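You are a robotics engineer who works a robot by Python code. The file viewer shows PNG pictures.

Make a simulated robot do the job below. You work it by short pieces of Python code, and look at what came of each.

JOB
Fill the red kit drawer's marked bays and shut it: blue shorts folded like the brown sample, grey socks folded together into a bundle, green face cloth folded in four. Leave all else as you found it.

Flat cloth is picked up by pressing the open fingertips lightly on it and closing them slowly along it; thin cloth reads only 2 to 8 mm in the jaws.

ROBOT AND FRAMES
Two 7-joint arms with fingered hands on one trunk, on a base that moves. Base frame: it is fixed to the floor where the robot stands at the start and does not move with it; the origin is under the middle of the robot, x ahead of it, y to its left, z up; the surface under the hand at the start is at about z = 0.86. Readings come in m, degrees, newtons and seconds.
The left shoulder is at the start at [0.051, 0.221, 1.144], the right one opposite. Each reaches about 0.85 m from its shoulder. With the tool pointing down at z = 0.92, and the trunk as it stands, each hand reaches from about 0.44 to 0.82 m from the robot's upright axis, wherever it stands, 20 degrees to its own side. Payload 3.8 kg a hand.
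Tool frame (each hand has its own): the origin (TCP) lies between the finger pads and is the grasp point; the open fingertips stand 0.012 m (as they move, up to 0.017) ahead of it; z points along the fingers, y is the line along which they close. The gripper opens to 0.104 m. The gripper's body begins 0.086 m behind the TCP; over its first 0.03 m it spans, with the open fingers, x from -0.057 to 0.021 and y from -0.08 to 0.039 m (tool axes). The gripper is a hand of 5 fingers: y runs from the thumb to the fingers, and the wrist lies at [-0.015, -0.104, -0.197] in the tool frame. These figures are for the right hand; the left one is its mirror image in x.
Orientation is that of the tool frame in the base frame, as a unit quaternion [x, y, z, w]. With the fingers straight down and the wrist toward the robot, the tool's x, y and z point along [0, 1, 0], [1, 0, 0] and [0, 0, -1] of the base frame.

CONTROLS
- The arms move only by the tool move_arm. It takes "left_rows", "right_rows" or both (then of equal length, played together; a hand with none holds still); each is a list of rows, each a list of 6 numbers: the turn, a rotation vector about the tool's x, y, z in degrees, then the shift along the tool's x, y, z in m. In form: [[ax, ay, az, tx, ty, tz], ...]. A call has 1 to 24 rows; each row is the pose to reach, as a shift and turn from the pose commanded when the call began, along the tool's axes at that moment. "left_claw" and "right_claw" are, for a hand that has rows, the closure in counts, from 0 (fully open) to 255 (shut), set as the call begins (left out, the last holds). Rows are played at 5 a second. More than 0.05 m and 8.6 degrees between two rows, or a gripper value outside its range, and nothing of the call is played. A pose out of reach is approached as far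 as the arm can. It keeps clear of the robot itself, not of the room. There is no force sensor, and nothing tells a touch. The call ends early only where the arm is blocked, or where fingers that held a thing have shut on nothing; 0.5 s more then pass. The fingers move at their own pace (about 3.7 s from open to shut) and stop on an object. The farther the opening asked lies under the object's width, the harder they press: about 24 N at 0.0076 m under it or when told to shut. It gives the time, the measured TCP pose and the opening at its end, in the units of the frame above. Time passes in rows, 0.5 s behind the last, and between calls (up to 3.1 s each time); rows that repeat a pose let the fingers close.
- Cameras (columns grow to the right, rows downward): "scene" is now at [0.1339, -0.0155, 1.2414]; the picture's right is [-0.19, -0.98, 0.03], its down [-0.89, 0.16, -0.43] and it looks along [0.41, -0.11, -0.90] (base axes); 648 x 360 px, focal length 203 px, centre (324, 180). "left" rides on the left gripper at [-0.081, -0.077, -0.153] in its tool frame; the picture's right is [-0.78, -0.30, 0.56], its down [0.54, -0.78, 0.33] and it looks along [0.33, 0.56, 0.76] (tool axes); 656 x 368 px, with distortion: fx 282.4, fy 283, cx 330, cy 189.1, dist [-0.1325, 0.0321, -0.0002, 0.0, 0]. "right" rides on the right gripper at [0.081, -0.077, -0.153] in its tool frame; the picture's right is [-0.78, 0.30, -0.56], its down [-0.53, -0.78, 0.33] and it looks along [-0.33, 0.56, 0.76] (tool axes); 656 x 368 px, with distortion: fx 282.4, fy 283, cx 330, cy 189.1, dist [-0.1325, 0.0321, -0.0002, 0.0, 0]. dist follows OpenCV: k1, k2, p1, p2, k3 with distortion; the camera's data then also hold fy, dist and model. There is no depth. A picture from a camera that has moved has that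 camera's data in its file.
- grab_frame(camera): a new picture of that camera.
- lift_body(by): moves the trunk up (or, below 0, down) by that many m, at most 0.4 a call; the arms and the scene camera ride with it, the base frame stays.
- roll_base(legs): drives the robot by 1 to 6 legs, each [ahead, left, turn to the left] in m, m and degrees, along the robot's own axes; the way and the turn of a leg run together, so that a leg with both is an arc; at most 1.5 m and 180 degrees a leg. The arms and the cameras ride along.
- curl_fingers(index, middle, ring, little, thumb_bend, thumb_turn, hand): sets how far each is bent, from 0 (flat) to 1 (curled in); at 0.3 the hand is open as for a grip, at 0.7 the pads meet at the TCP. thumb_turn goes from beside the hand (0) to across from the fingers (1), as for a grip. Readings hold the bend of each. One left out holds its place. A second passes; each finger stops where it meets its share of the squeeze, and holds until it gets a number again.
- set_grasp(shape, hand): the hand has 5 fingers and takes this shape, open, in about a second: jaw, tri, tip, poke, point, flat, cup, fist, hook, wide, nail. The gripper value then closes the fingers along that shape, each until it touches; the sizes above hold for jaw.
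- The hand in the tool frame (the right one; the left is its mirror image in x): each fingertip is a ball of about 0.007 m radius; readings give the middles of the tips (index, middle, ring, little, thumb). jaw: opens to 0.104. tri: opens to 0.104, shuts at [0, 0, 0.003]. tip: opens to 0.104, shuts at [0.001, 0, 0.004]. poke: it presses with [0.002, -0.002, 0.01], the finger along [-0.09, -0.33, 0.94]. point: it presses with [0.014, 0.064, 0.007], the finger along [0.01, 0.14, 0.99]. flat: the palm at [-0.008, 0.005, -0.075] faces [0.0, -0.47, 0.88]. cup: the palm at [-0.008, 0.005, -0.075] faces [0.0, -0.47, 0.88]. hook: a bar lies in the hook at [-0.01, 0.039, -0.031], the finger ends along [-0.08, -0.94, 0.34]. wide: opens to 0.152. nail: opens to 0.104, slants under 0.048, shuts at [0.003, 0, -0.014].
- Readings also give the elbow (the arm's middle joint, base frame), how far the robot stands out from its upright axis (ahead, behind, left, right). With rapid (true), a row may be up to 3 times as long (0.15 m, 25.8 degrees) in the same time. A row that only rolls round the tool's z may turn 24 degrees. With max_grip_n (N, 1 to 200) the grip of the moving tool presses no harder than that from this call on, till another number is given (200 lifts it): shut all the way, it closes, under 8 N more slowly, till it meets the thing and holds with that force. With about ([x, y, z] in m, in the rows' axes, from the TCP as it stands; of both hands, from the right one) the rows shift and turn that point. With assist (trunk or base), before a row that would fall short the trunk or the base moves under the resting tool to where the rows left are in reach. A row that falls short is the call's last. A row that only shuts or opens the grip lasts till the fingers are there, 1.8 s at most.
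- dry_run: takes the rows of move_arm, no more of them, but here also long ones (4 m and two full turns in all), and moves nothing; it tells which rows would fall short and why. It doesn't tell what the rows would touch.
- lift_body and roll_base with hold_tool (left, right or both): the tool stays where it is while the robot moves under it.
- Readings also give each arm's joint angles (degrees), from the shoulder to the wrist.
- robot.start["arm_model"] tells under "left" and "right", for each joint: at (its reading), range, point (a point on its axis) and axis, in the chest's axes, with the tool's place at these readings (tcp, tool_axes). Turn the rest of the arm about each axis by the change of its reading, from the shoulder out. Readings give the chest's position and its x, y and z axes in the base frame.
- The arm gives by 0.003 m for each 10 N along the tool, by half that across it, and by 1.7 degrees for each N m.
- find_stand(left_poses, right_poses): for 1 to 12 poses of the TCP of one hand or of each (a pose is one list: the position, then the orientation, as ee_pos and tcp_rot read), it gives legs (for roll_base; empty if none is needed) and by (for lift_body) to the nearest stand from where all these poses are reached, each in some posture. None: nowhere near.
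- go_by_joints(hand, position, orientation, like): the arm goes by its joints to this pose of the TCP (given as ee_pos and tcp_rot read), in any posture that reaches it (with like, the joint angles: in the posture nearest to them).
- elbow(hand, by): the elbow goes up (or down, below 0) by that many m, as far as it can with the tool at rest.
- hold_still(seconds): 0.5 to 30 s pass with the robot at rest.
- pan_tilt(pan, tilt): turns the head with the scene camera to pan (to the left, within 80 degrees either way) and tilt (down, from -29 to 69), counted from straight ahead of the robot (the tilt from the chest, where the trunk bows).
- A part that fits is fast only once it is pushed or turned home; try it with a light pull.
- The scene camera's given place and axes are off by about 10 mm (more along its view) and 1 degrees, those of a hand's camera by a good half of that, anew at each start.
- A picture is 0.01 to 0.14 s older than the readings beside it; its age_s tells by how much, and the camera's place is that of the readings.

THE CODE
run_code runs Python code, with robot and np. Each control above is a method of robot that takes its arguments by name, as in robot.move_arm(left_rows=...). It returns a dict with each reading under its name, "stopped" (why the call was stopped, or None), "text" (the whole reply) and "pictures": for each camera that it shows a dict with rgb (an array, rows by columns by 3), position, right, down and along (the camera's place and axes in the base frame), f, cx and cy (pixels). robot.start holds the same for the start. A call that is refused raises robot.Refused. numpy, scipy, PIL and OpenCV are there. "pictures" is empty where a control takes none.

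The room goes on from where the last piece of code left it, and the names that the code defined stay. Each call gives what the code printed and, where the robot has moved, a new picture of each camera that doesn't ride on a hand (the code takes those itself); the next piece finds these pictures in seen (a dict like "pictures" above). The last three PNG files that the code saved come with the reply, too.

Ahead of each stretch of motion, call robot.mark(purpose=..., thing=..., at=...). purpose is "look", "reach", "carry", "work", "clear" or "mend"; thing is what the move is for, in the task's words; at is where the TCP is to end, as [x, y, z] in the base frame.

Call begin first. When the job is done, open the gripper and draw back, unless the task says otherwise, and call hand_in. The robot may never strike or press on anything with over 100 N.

Request:
begin()

```text
The code runs in /workdir/runs/start0.
time: 0.0
left_ee_pos: [0.4998, -0.0196, 1.0041]
left_tcp_rot: [0.704, 0.71, 0.001, 0.003]
left_width: 0.1037
left_shape: jaw
left_bend: [0.3, 0.3, 0.3, 0.3, 0.3, 0.97]
left_fingertips: [[-0.006, 0.0578, 0.003], [0.0116, 0.0593, 0.0036], [0.0278, 0.0606, 0.0], [0.043, 0.0571, -0.0187], [0.0, -0.0587, 0.0015]]
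left_joint angles: [93.0, 23.2, -75.4, 107.8, 51.8, -97.1, 77.5]
left_elbow: [0.3311, 0.3102, 1.125]
right_ee_pos: [0.4413, -0.3357, 1.0265]
right_tcp_rot: [0.707, 0.707, 0.002, 0.004]
right_width: 0.1037
right_shape: jaw
right_bend: [0.3, 0.3, 0.3, 0.3, 0.3, 0.97]
right_fingertips: [[0.0056, 0.0583, 0.0027], [-0.0119, 0.0586, 0.0036], [-0.0274, 0.0594, -0.0001], [-0.0427, 0.0572, -0.0197], [0.0005, -0.0589, 0.0028]]
right_joint angles: [32.5, 109.0, -16.0, 129.2, 86.1, -55.4, 39.9]
right_elbow: [0.0411, -0.4999, 1.2351]
trunk travel left (down, up): [-0.222, 0.234]
robot x, y, heading: [0.0031, -0.0036, -0.1]
stands out: [0.57, 0.32, 0.37, 0.58]
chest position: [0.0121, -0.0001, 1.1494]
chest axes: [[0.9895, 0.0, -0.1446], [0.0, 1.0, 0.0001], [0.1446, -0.0001, 0.9895]]
head pan, tilt: [-11.3, 56.7]
at 0 s; pictures: scene
```

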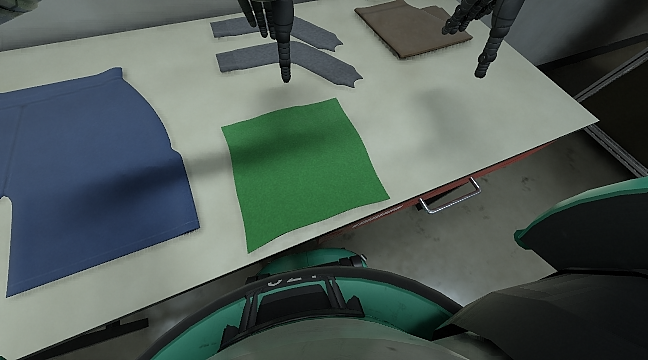

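```python
from PIL import Image
import json
print(robot.start.keys())
print({k:v for k,v in robot.start['pictures']['scene'].items() if k!='rgb'})
print(json.dumps(robot.start['arm_model'])[:4000])
def save(p,name,s=2):
    im=Image.fromarray(p['rgb']); im=im.resize((int(im.width*s),int(im.height*s)),Image.LANCZOS); im.save(name)
P={}
for c in ['scene','left','right']:
    r=robot.grab_frame(camera=c)
    print(r.keys())
    P[c]=r['pictures'][c]
    save(P[c],c+'.png')
    print({k:v for k,v in P[c].items() if k!='rgb'})
```

```text
dict_keys(['stopped', 'text', 'time', 'left_ee_pos', 'left_tcp_rot', 'left_width', 'left_shape', 'left_bend', 'left_fingertips', 'left_joint angles', 'left_elbow', 'right_ee_pos', 'right_tcp_rot', 'right_width', 'right_shape', 'right_bend', 'right_fingertips', 'right_joint angles', 'right_elbow', 'trunk travel left (down, up)', 'robot x, y, heading', 'stands out', 'chest position', 'chest axes', 'head pan, tilt', 'pictures', 'arm_model'])
{'position': array([ 0.1339, -0.0155,  1.2414]), 'right': array([-0.1936, -0.9807,  0.0282]), 'down': array([-0.8902,  0.1635, -0.4252]), 'along': array([ 0.4123, -0.1074, -0.9047]), 'f': 203.2, 'cx': 324.0, 'cy': 180.0, 'age_s': 0.083}
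{"left": {"at": [93.02, 23.2, -75.35, 107.8, 51.76, -97.1, 77.5], "range": [[-66.0, 170.0], [-23.0, 147.0], [-147.0, 147.0], [2.0, 144.0], [-164.0, 164.0], [-115.0, 115.0], [-172.0, 172.0]], "point": [[0.0397, 0.1522, 0.0002], [0.0397, 0.2212, 0.0002], [0.1201, 0.2557, 0.0045], [0.3186, 0.3099, 0.0225], [0.355, 0.2115, 0.052], [0.3704, -0.0042, 0.1066], [0.4097, -0.0041, 0.0682]], "axis": [[0.0, -1.0, 0.0001], [-0.053, 0.0001, 0.9986], [-0.9179, -0.3939, -0.0487], [0.1507, -0.2325, -0.9608], [-0.0689, 0.9671, -0.2448], [-0.6813, -0.2249, -0.6966], [-0.7147, -0.0016, 0.6995]], "slides": [false, false, false, false, false, false, false], "tcp": [0.5033, -0.0192, -0.0727], "tool_axes": [[-0.0072, 1.0, -0.0051], [0.9887, 0.0079, 0.1498], [0.1498, -0.004, -0.9887]]}, "right": {"at": [32.52, 109.02, -16.03, 129.16, 86.15, -55.37, 39.87], "range": [[-66.0, 170.0], [-23.0, 147.0], [-147.0, 147.0], [2.0, 144.0], [-164.0, 164.0], [-115.0, 115.0], [-172.0, 172.0]], "point": [[0.0397, -0.152, 0.0002], [0.0397, -0.221, 0.0002], [0.0243, -0.3038, 0.0243], [0.0166, -0.4997, 0.0893], [0.1193, -0.4677, 0.1071], [0.3084, -0.3502, 0.1197], [0.3479, -0.3502, 0.0814]], "axis": [[0.0, -1.0, 0.0001], [-0.843, 0.0, -0.5379], [-0.1753, -0.9453, 0.2749], [-0.2559, 0.3134, 0.9145], [0.8478, 0.5273, 0.0566], [0.4462, -0.7669, 0.4612], [0.7175, -0.0014, -0.6965]], "slides": [false, false, false, false, false, false, false], "tcp": [0.442, -0.3355, -0.0591], "tool_axes": [[0.0004, 1.0, -0.0016], [0.9881, -0.0002, 0.1539], [0.1539, -0.0016, -0.9881]]}}
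dict_keys(['stopped', 'text', 'taken', 'pictures'])
{'position': array([ 0.1339, -0.0155,  1.2414]), 'right': array([-0.1936, -0.9807,  0.0282]), 'down': array([-0.8902,  0.1635, -0.4252]), 'along': array([ 0.4123, -0.1074, -0.9047]), 'f': 203.2, 'cx': 324.0, 'cy': 180.0, 'age_s': 0.083}
dict_keys(['stopped', 'text', 'taken', 'pictures'])
{'position': array([ 0.4228, -0.1012,  1.1561]), 'right': array([-0.2873, -0.7806, -0.5551]), 'down': array([-0.7792,  0.5275, -0.3385]), 'along': array([ 0.557 ,  0.3353, -0.7598]), 'f': 282.4, 'cx': 330.0, 'cy': 189.1, 'fy': 283.0, 'dist': array([-0.1325,  0.0321, -0.0002,  0.    ,  0.    ]), 'model': 'radial', 'age_s': 0.067}
dict_keys(['stopped', 'text', 'taken', 'pictures'])
{'position': array([ 0.3634, -0.254 ,  1.1789]), 'right': array([ 0.2905, -0.7754,  0.5607]), 'down': array([-0.7741, -0.5349, -0.3386]), 'along': array([ 0.5625, -0.3357, -0.7556]), 'f': 282.4, 'cx': 330.0, 'cy': 189.1, 'fy': 283.0, 'dist': array([-0.1325,  0.0321, -0.0002,  0.    ,  0.    ]), 'model': 'radial', 'age_s': 0.068}
at 0 s; pictures: scene.png, left.png, right.png
```

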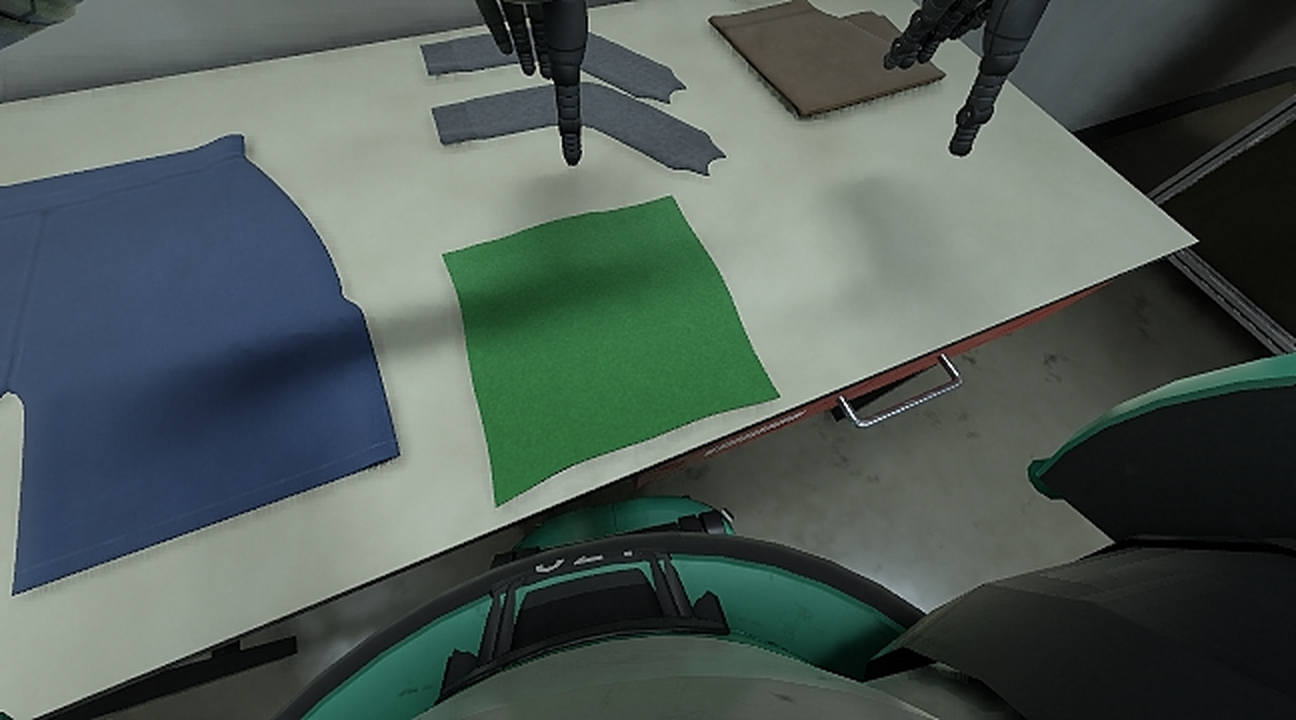

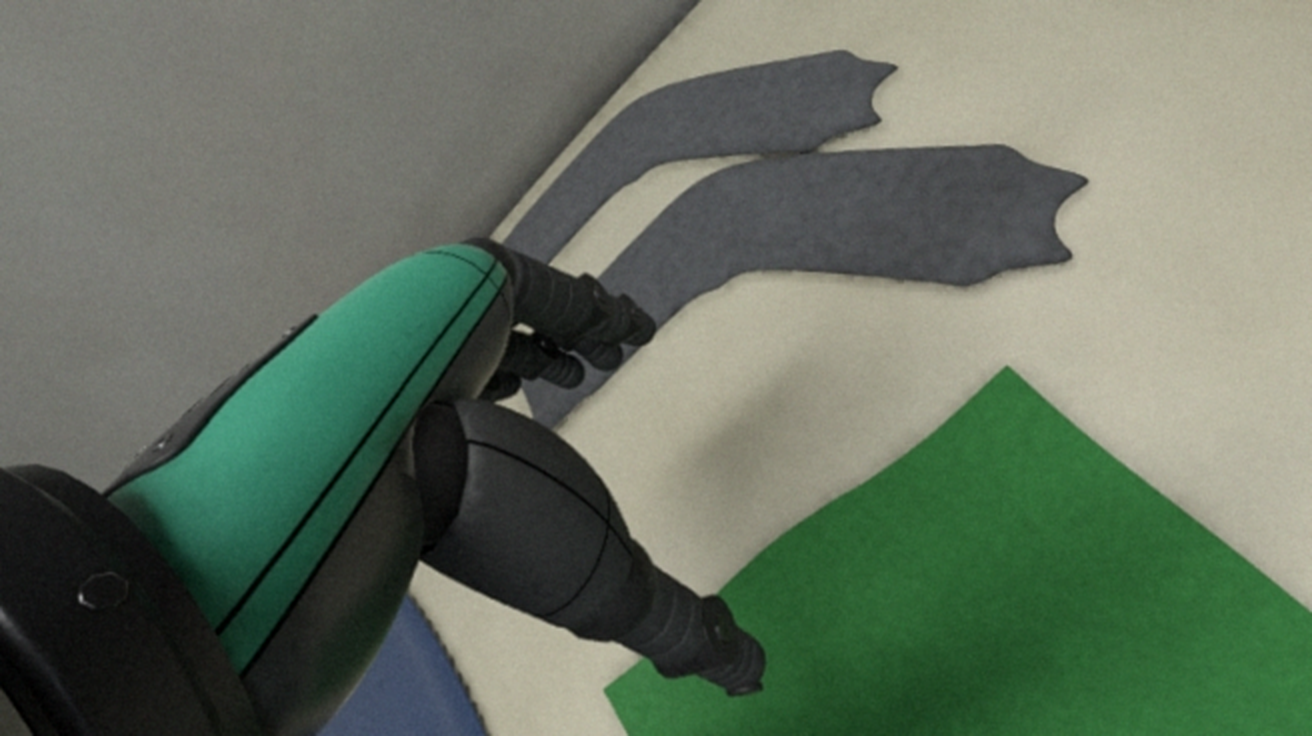

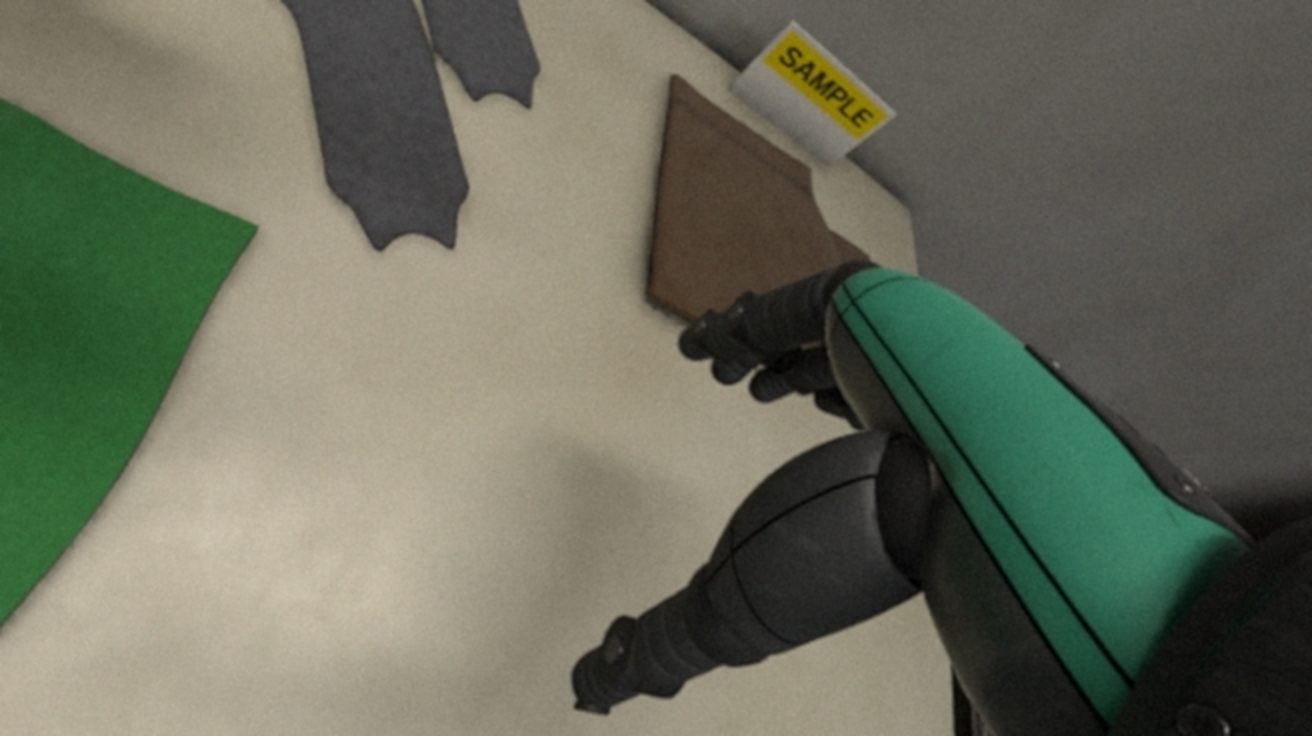

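```python
import cv2
from scipy.spatial.transform import Rotation as Rot, Slerp
ZT=0.86
def proj(p,X):
    X=np.asarray(X,float); d=X-p['position']
    x=d@p['right']; y=d@p['down']; z=d@p['along']
    zz=np.where(z>1e-3,z,np.nan)
    a=x/zz; b=y/zz
    if 'dist' in p:
        k1,k2,p1,p2,k3=p['dist']; r2=a*a+b*b
        a=np.where(r2<3.2,a,np.nan)
        s=1+k1*r2+k2*r2*r2+k3*r2**3
        a,b=a*s+2*p1*a*b+p2*(r2+2*a*a), b*s+p1*(r2+2*b*b)+2*p2*a*b
    return np.stack([p['cx']+p['f']*a,p['cy']+p.get('fy',p['f'])*b],-1)
def ray(p,u,v):
    if 'dist' in p:
        K=np.array([[p['f'],0,p['cx']],[0,p['fy'],p['cy']],[0,0,1]])
        a,b=cv2.undistortPointsIter(np.array([[[u,v]]],float),K,np.array(p['dist'],float),None,None,(3,100,1e-9))[0,0]
    else: a,b=(u-p['cx'])/p['f'],(v-p['cy'])/p['f']
    d=p['along']+a*p['right']+b*p['down']; return d/np.linalg.norm(d)
def hit(p,u,v,z=None):
    z=ZT if z is None else z
    d=ray(p,u,v); return p['position']+d*(z-p['position'][2])/d[2]
def tri(obs):
    A=np.zeros((3,3));b=np.zeros(3)
    for p,u,v in obs:
        d=ray(p,u,v);M=np.eye(3)-np.outer(d,d);A+=M;b+=M@p['position']
    X=np.linalg.solve(A,b)
    return X,[np.linalg.norm(np.cross(X-p['position'],ray(p,u,v))) for p,u,v in obs]
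def top(p,name=None,xr=(0.1,0.9),yr=(-0.75,0.75),z=None,res=0.001,grid=0.05,gain=1.0):
    z=ZT if z is None else z
    xs=np.arange(xr[1],xr[0],-res); ys=np.arange(yr[1],yr[0],-res)
    X,Y=np.meshgrid(xs,ys,indexing='ij')
    uv=proj(p,np.stack([X,Y,np.full_like(X,z)],-1)); uv=np.nan_to_num(uv,nan=-100).astype(np.float32)
    im=cv2.remap(p['rgb'],uv[...,0]-0.5*0,uv[...,1]-0.5*0,cv2.INTER_CUBIC)
    im=np.clip(im*gain,0,255).astype(np.uint8)
    raw=im.copy()
    if grid:
        ov=im.copy()
        for g in np.arange(np.ceil(xr[0]/grid)*grid,xr[1],grid):
            r=int(round((xr[1]-g)/res)); cv2.line(ov,(0,r),(im.shape[1],r),(255,255,0),1)
        for g in np.arange(np.ceil(yr[0]/grid)*grid,yr[1],grid):
            c=int(round((yr[1]-g)/res)); cv2.line(ov,(c,0),(c,im.shape[0]),(255,255,0),1)
        im=cv2.addWeighted(ov,0.3,im,0.7,0)
        for g in np.arange(np.ceil(xr[0]/grid)*grid,xr[1],grid):
            r=int(round((xr[1]-g)/res)); cv2.putText(im,'%.2f'%g,(2,r-2),0,0.4,(255,60,60),1)
        for g in np.arange(np.ceil(yr[0]/grid)*grid,yr[1],grid):
            c=int(round((yr[1]-g)/res)); cv2.putText(im,'%.2f'%g,(c-15,12),0,0.4,(255,60,60),1)
    if name: Image.fromarray(im).save(name)
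    return raw
top(P['scene'],'t1.png');top(P['left'],'t2.png');top(P['right'],'t3.png');
```

```text
at 0 s; pictures: t1.png, t2.png, t3.png
```

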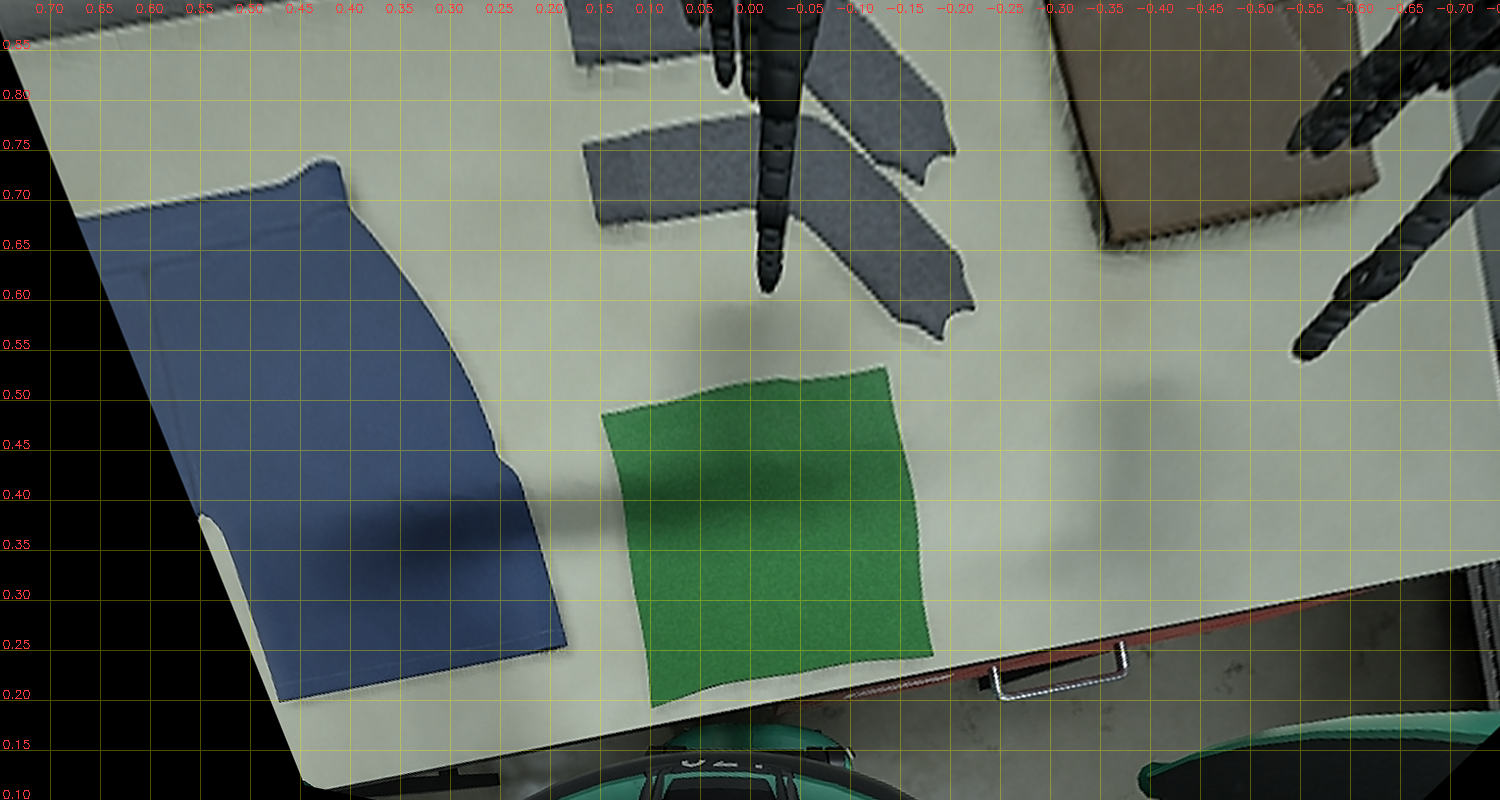

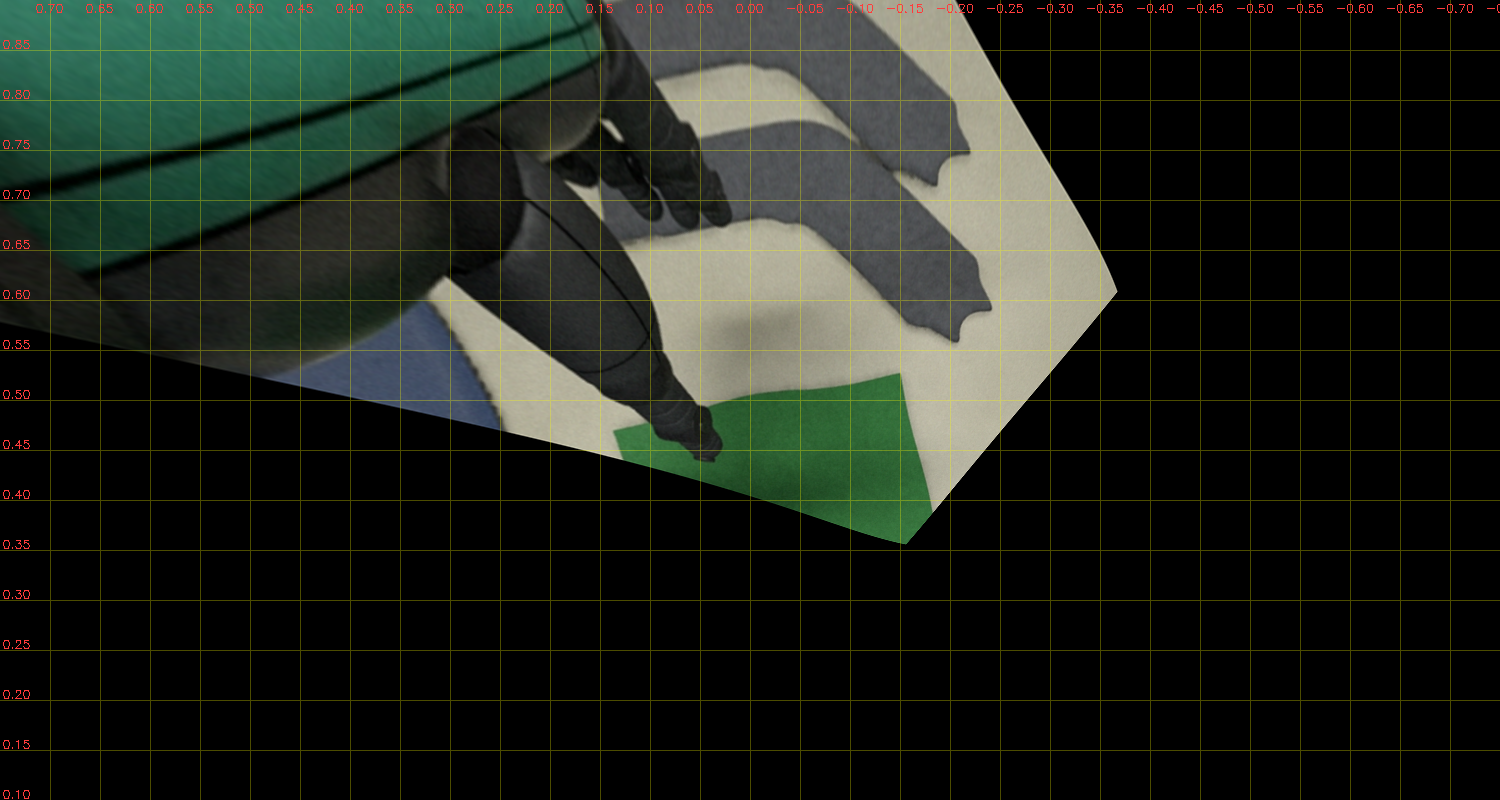

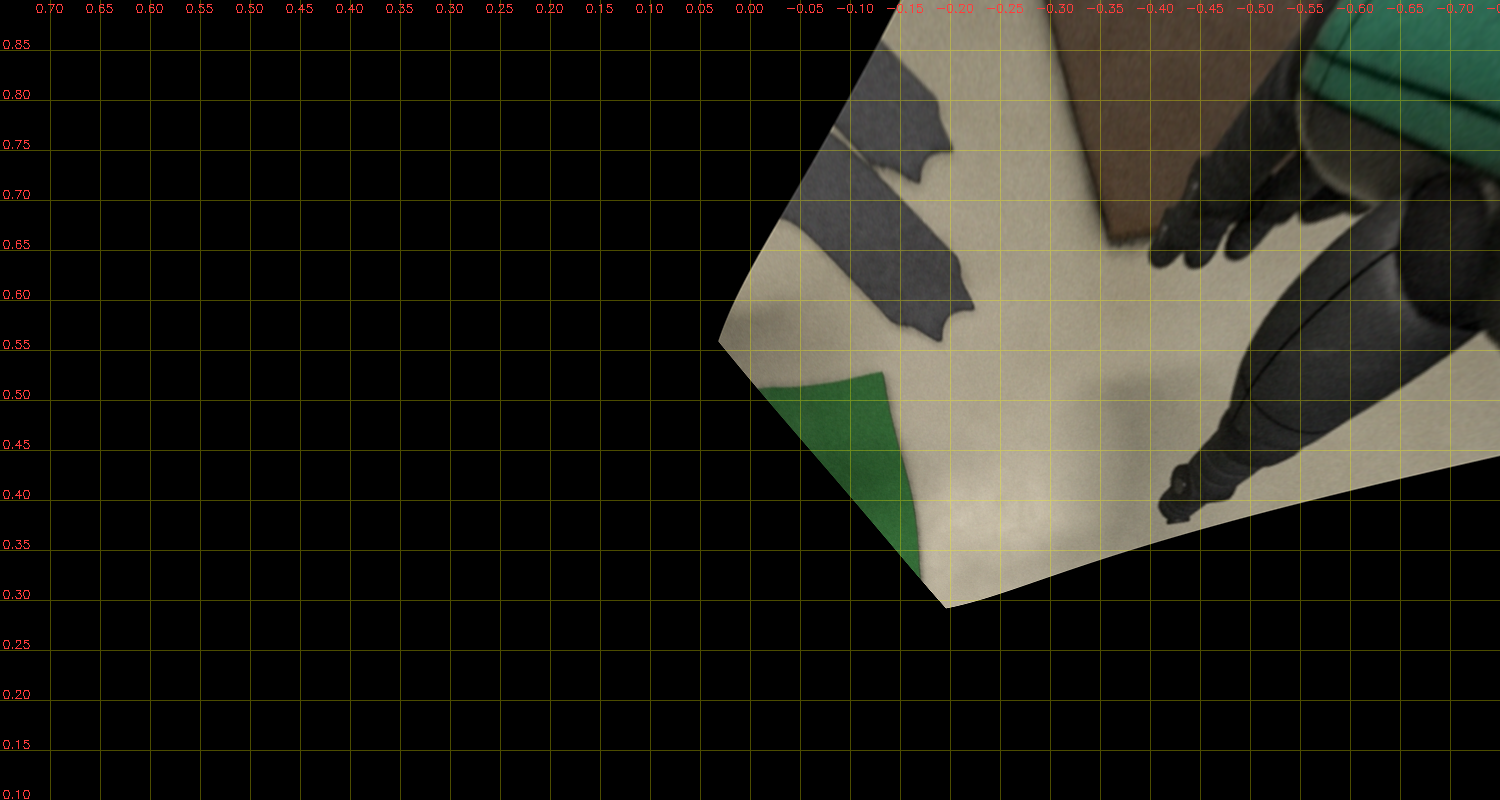

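```python
robot.mark(purpose="look",thing="blue shorts",at=[0.4998,-0.0196,1.0041])
r=robot.pan_tilt(pan=40,tilt=40)
print(r['text'])
P['sL']=robot.grab_frame(camera='scene')['pictures']['scene']
save(P['sL'],'a.png')
top(P['sL'],'t1.png',xr=(0,1.1),yr=(-0.3,1.2));
```

```text
time: 1.6
left_ee_pos: [0.4997, -0.0195, 1.0041]
left_tcp_rot: [0.704, 0.71, 0.001, 0.003]
left_width: 0.1037
left_shape: jaw
left_bend: [0.3, 0.3, 0.3, 0.3, 0.3, 0.97]
left_fingertips: [[-0.006, 0.0578, 0.003], [0.0116, 0.0593, 0.0036], [0.0278, 0.0606, 0.0], [0.043, 0.0571, -0.0187], [0.0, -0.0587, 0.0015]]
left_joint angles: [93.0, 23.2, -75.4, 107.8, 51.8, -97.1, 77.5]
left_elbow: [0.3311, 0.3102, 1.125]
right_ee_pos: [0.4412, -0.3357, 1.0265]
right_tcp_rot: [0.707, 0.707, 0.002, 0.004]
right_width: 0.1037
right_shape: jaw
right_bend: [0.3, 0.3, 0.3, 0.3, 0.3, 0.97]
right_fingertips: [[0.0056, 0.0583, 0.0027], [-0.0119, 0.0586, 0.0036], [-0.0274, 0.0594, -0.0001], [-0.0427, 0.0572, -0.0197], [0.0005, -0.0589, 0.0028]]
right_joint angles: [32.5, 109.0, -16.0, 129.2, 86.1, -55.4, 39.9]
right_elbow: [0.0411, -0.4999, 1.2351]
trunk travel left (down, up): [-0.222, 0.234]
robot x, y, heading: [0.0031, -0.0036, -0.1]
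stands out: [0.57, 0.32, 0.37, 0.58]
chest position: [0.0121, -0.0001, 1.1494]
chest axes: [[0.9895, 0.0, -0.1445], [0.0, 1.0, 0.0001], [0.1445, -0.0001, 0.9895]]
head pan, tilt: [40.0, 40.0]
at 2 s; pictures: scene, a.png, t1.png
```

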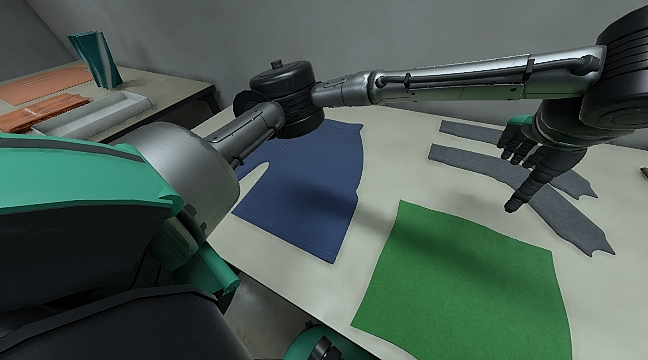

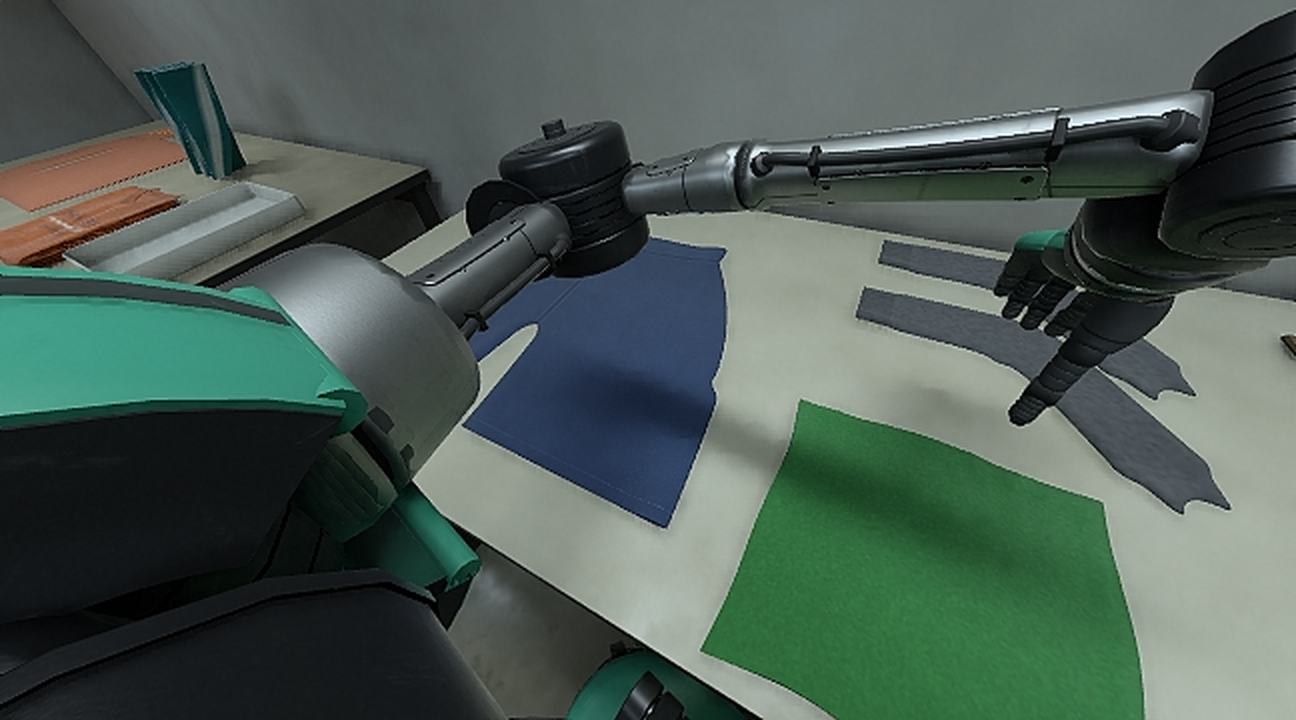

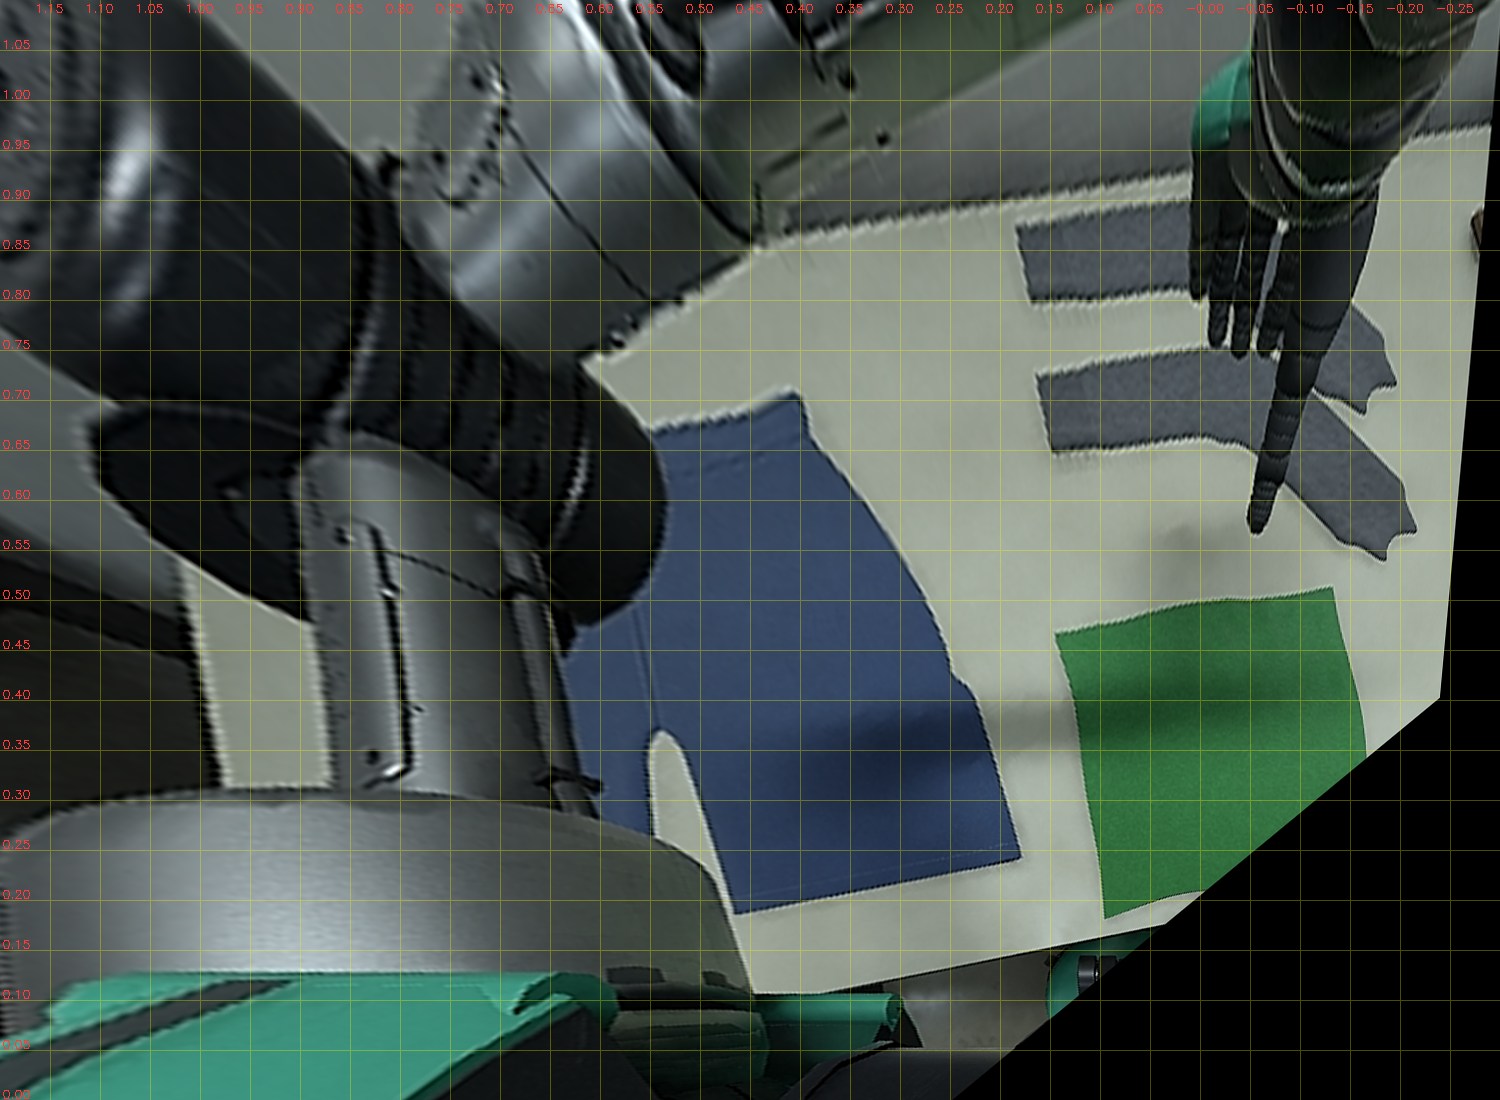

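```python
robot.mark(purpose="look",thing="brown sample",at=[0.4412,-0.3357,1.0265])
r=robot.pan_tilt(pan=-25,tilt=35)
P['sR']=robot.grab_frame(camera='scene')['pictures']['scene']
save(P['sR'],'a.png')
top(P['sR'],'t1.png',xr=(0.1,1.2),yr=(-1.0,0.4));
top(P['right'],'t2.png',xr=(0.55,1.15),yr=(-0.8,-0.2),res=0.0006);
print({k:v for k,v in P['sR'].items() if k!='rgb'})
print({k:v for k,v in P['sL'].items() if k!='rgb'})
```

```text
{'position': array([ 0.1524, -0.0426,  1.2732]), 'right': array([-0.4188, -0.906 ,  0.0611]), 'down': array([-0.6337,  0.2434, -0.7343]), 'along': array([ 0.6505, -0.3462, -0.676 ]), 'f': 203.2, 'cx': 324.0, 'cy': 180.0, 'age_s': 0.082}
{'position': array([0.1344, 0.062 , 1.2673]), 'right': array([ 0.6362, -0.7659, -0.093 ]), 'down': array([-0.5979, -0.4132, -0.6868]), 'along': array([ 0.4876,  0.4925, -0.7209]), 'f': 203.2, 'cx': 324.0, 'cy': 180.0, 'age_s': 0.086}
at 3 s; pictures: scene, a.png, t1.png, t2.png
```

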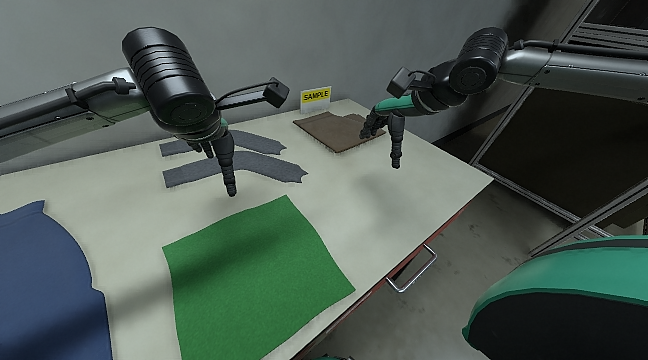

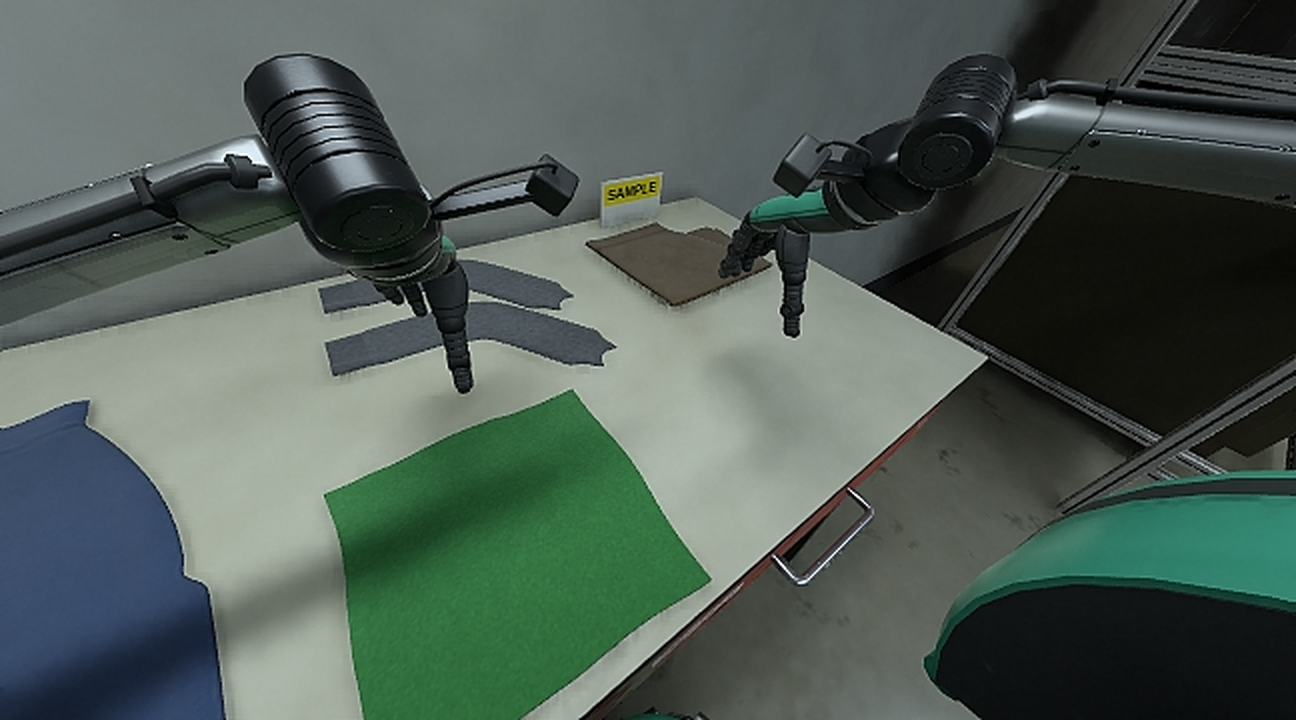

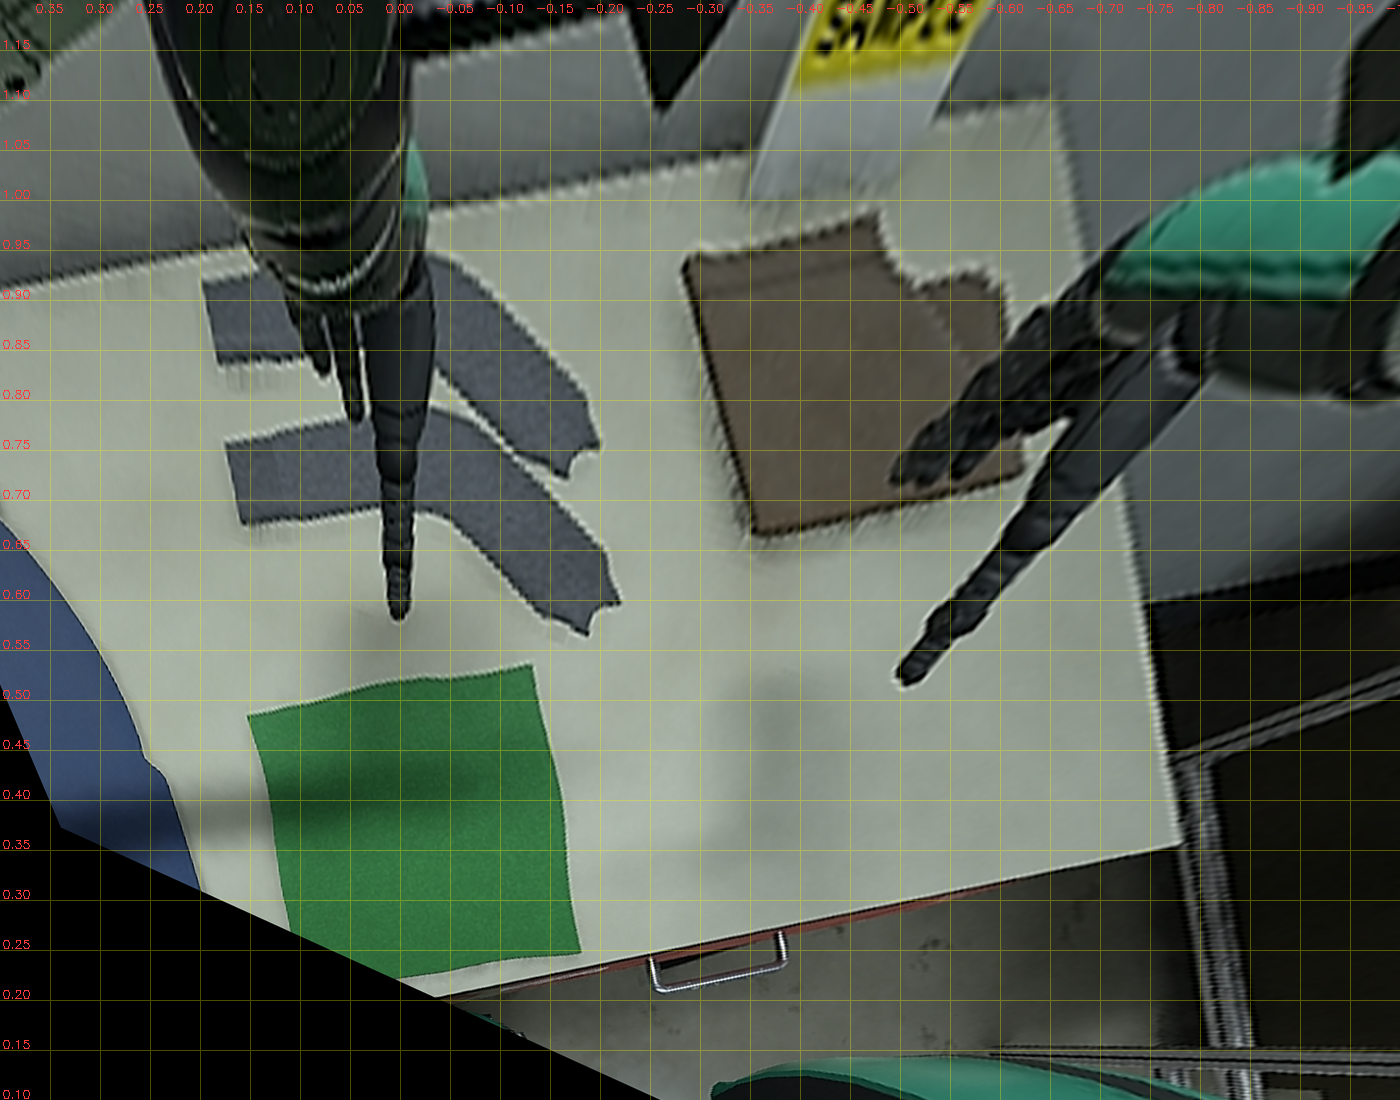

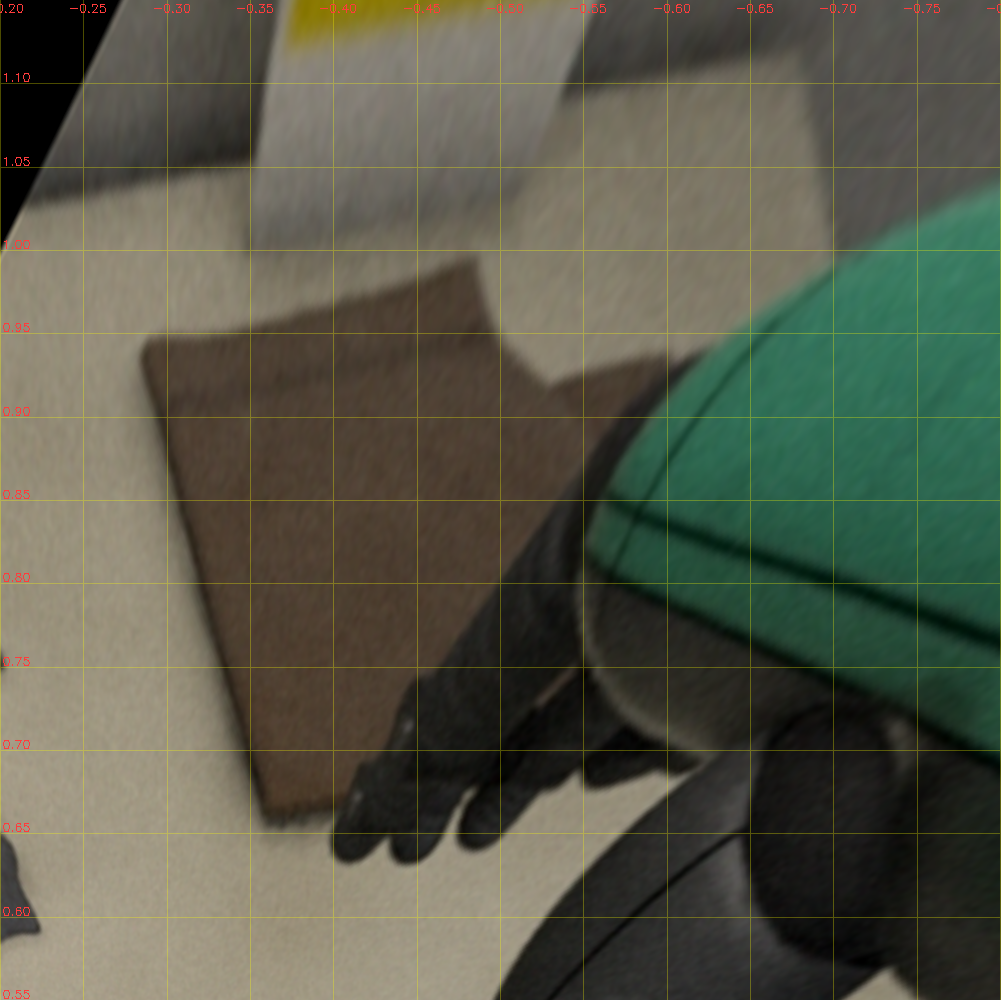

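```python
def avg(cam,n=6):
    ps=[robot.grab_frame(camera=cam)['pictures'][cam] for i in range(n)]
    p=dict(ps[-1]); p['rgb']=np.mean([q['rgb'].astype(float) for q in ps],0).round().astype(np.uint8); return p
def crop(p,box,s,name=None,gain=1.0,ticks=10):
    x0,y0,x1,y1=box
    im=cv2.resize(p['rgb'][y0:y1,x0:x1],None,fx=s,fy=s,interpolation=cv2.INTER_CUBIC)
    im=np.clip(im*gain,0,255).astype(np.uint8)
    if ticks:
        for u in range((x0//ticks+1)*ticks,x1,ticks):
            c=int((u-x0+0.5)*s); cv2.line(im,(c,0),(c,6),(255,255,0),1); cv2.putText(im,str(u),(c-12,18),0,0.35,(255,255,0),1)
        for v in range((y0//ticks+1)*ticks,y1,ticks):
            c=int((v-y0+0.5)*s); cv2.line(im,(0,c),(6,c),(255,255,0),1); cv2.putText(im,str(v),(8,c+4),0,0.35,(255,255,0),1)
    if name: Image.fromarray(im).save(name)
    return im
P['sR']=avg('scene'); P['right']=avg('right'); P['left']=avg('left')
crop(P['sR'],(280,85,400,165),10,'a.png',1.5);crop(P['scene'],(345,0,485,70),9,'b.png',1.5);crop(P['right'],(300,20,460,190),6,'c.png',1.6);
```

```text
at 3 s; pictures: a.png, b.png, c.png
```

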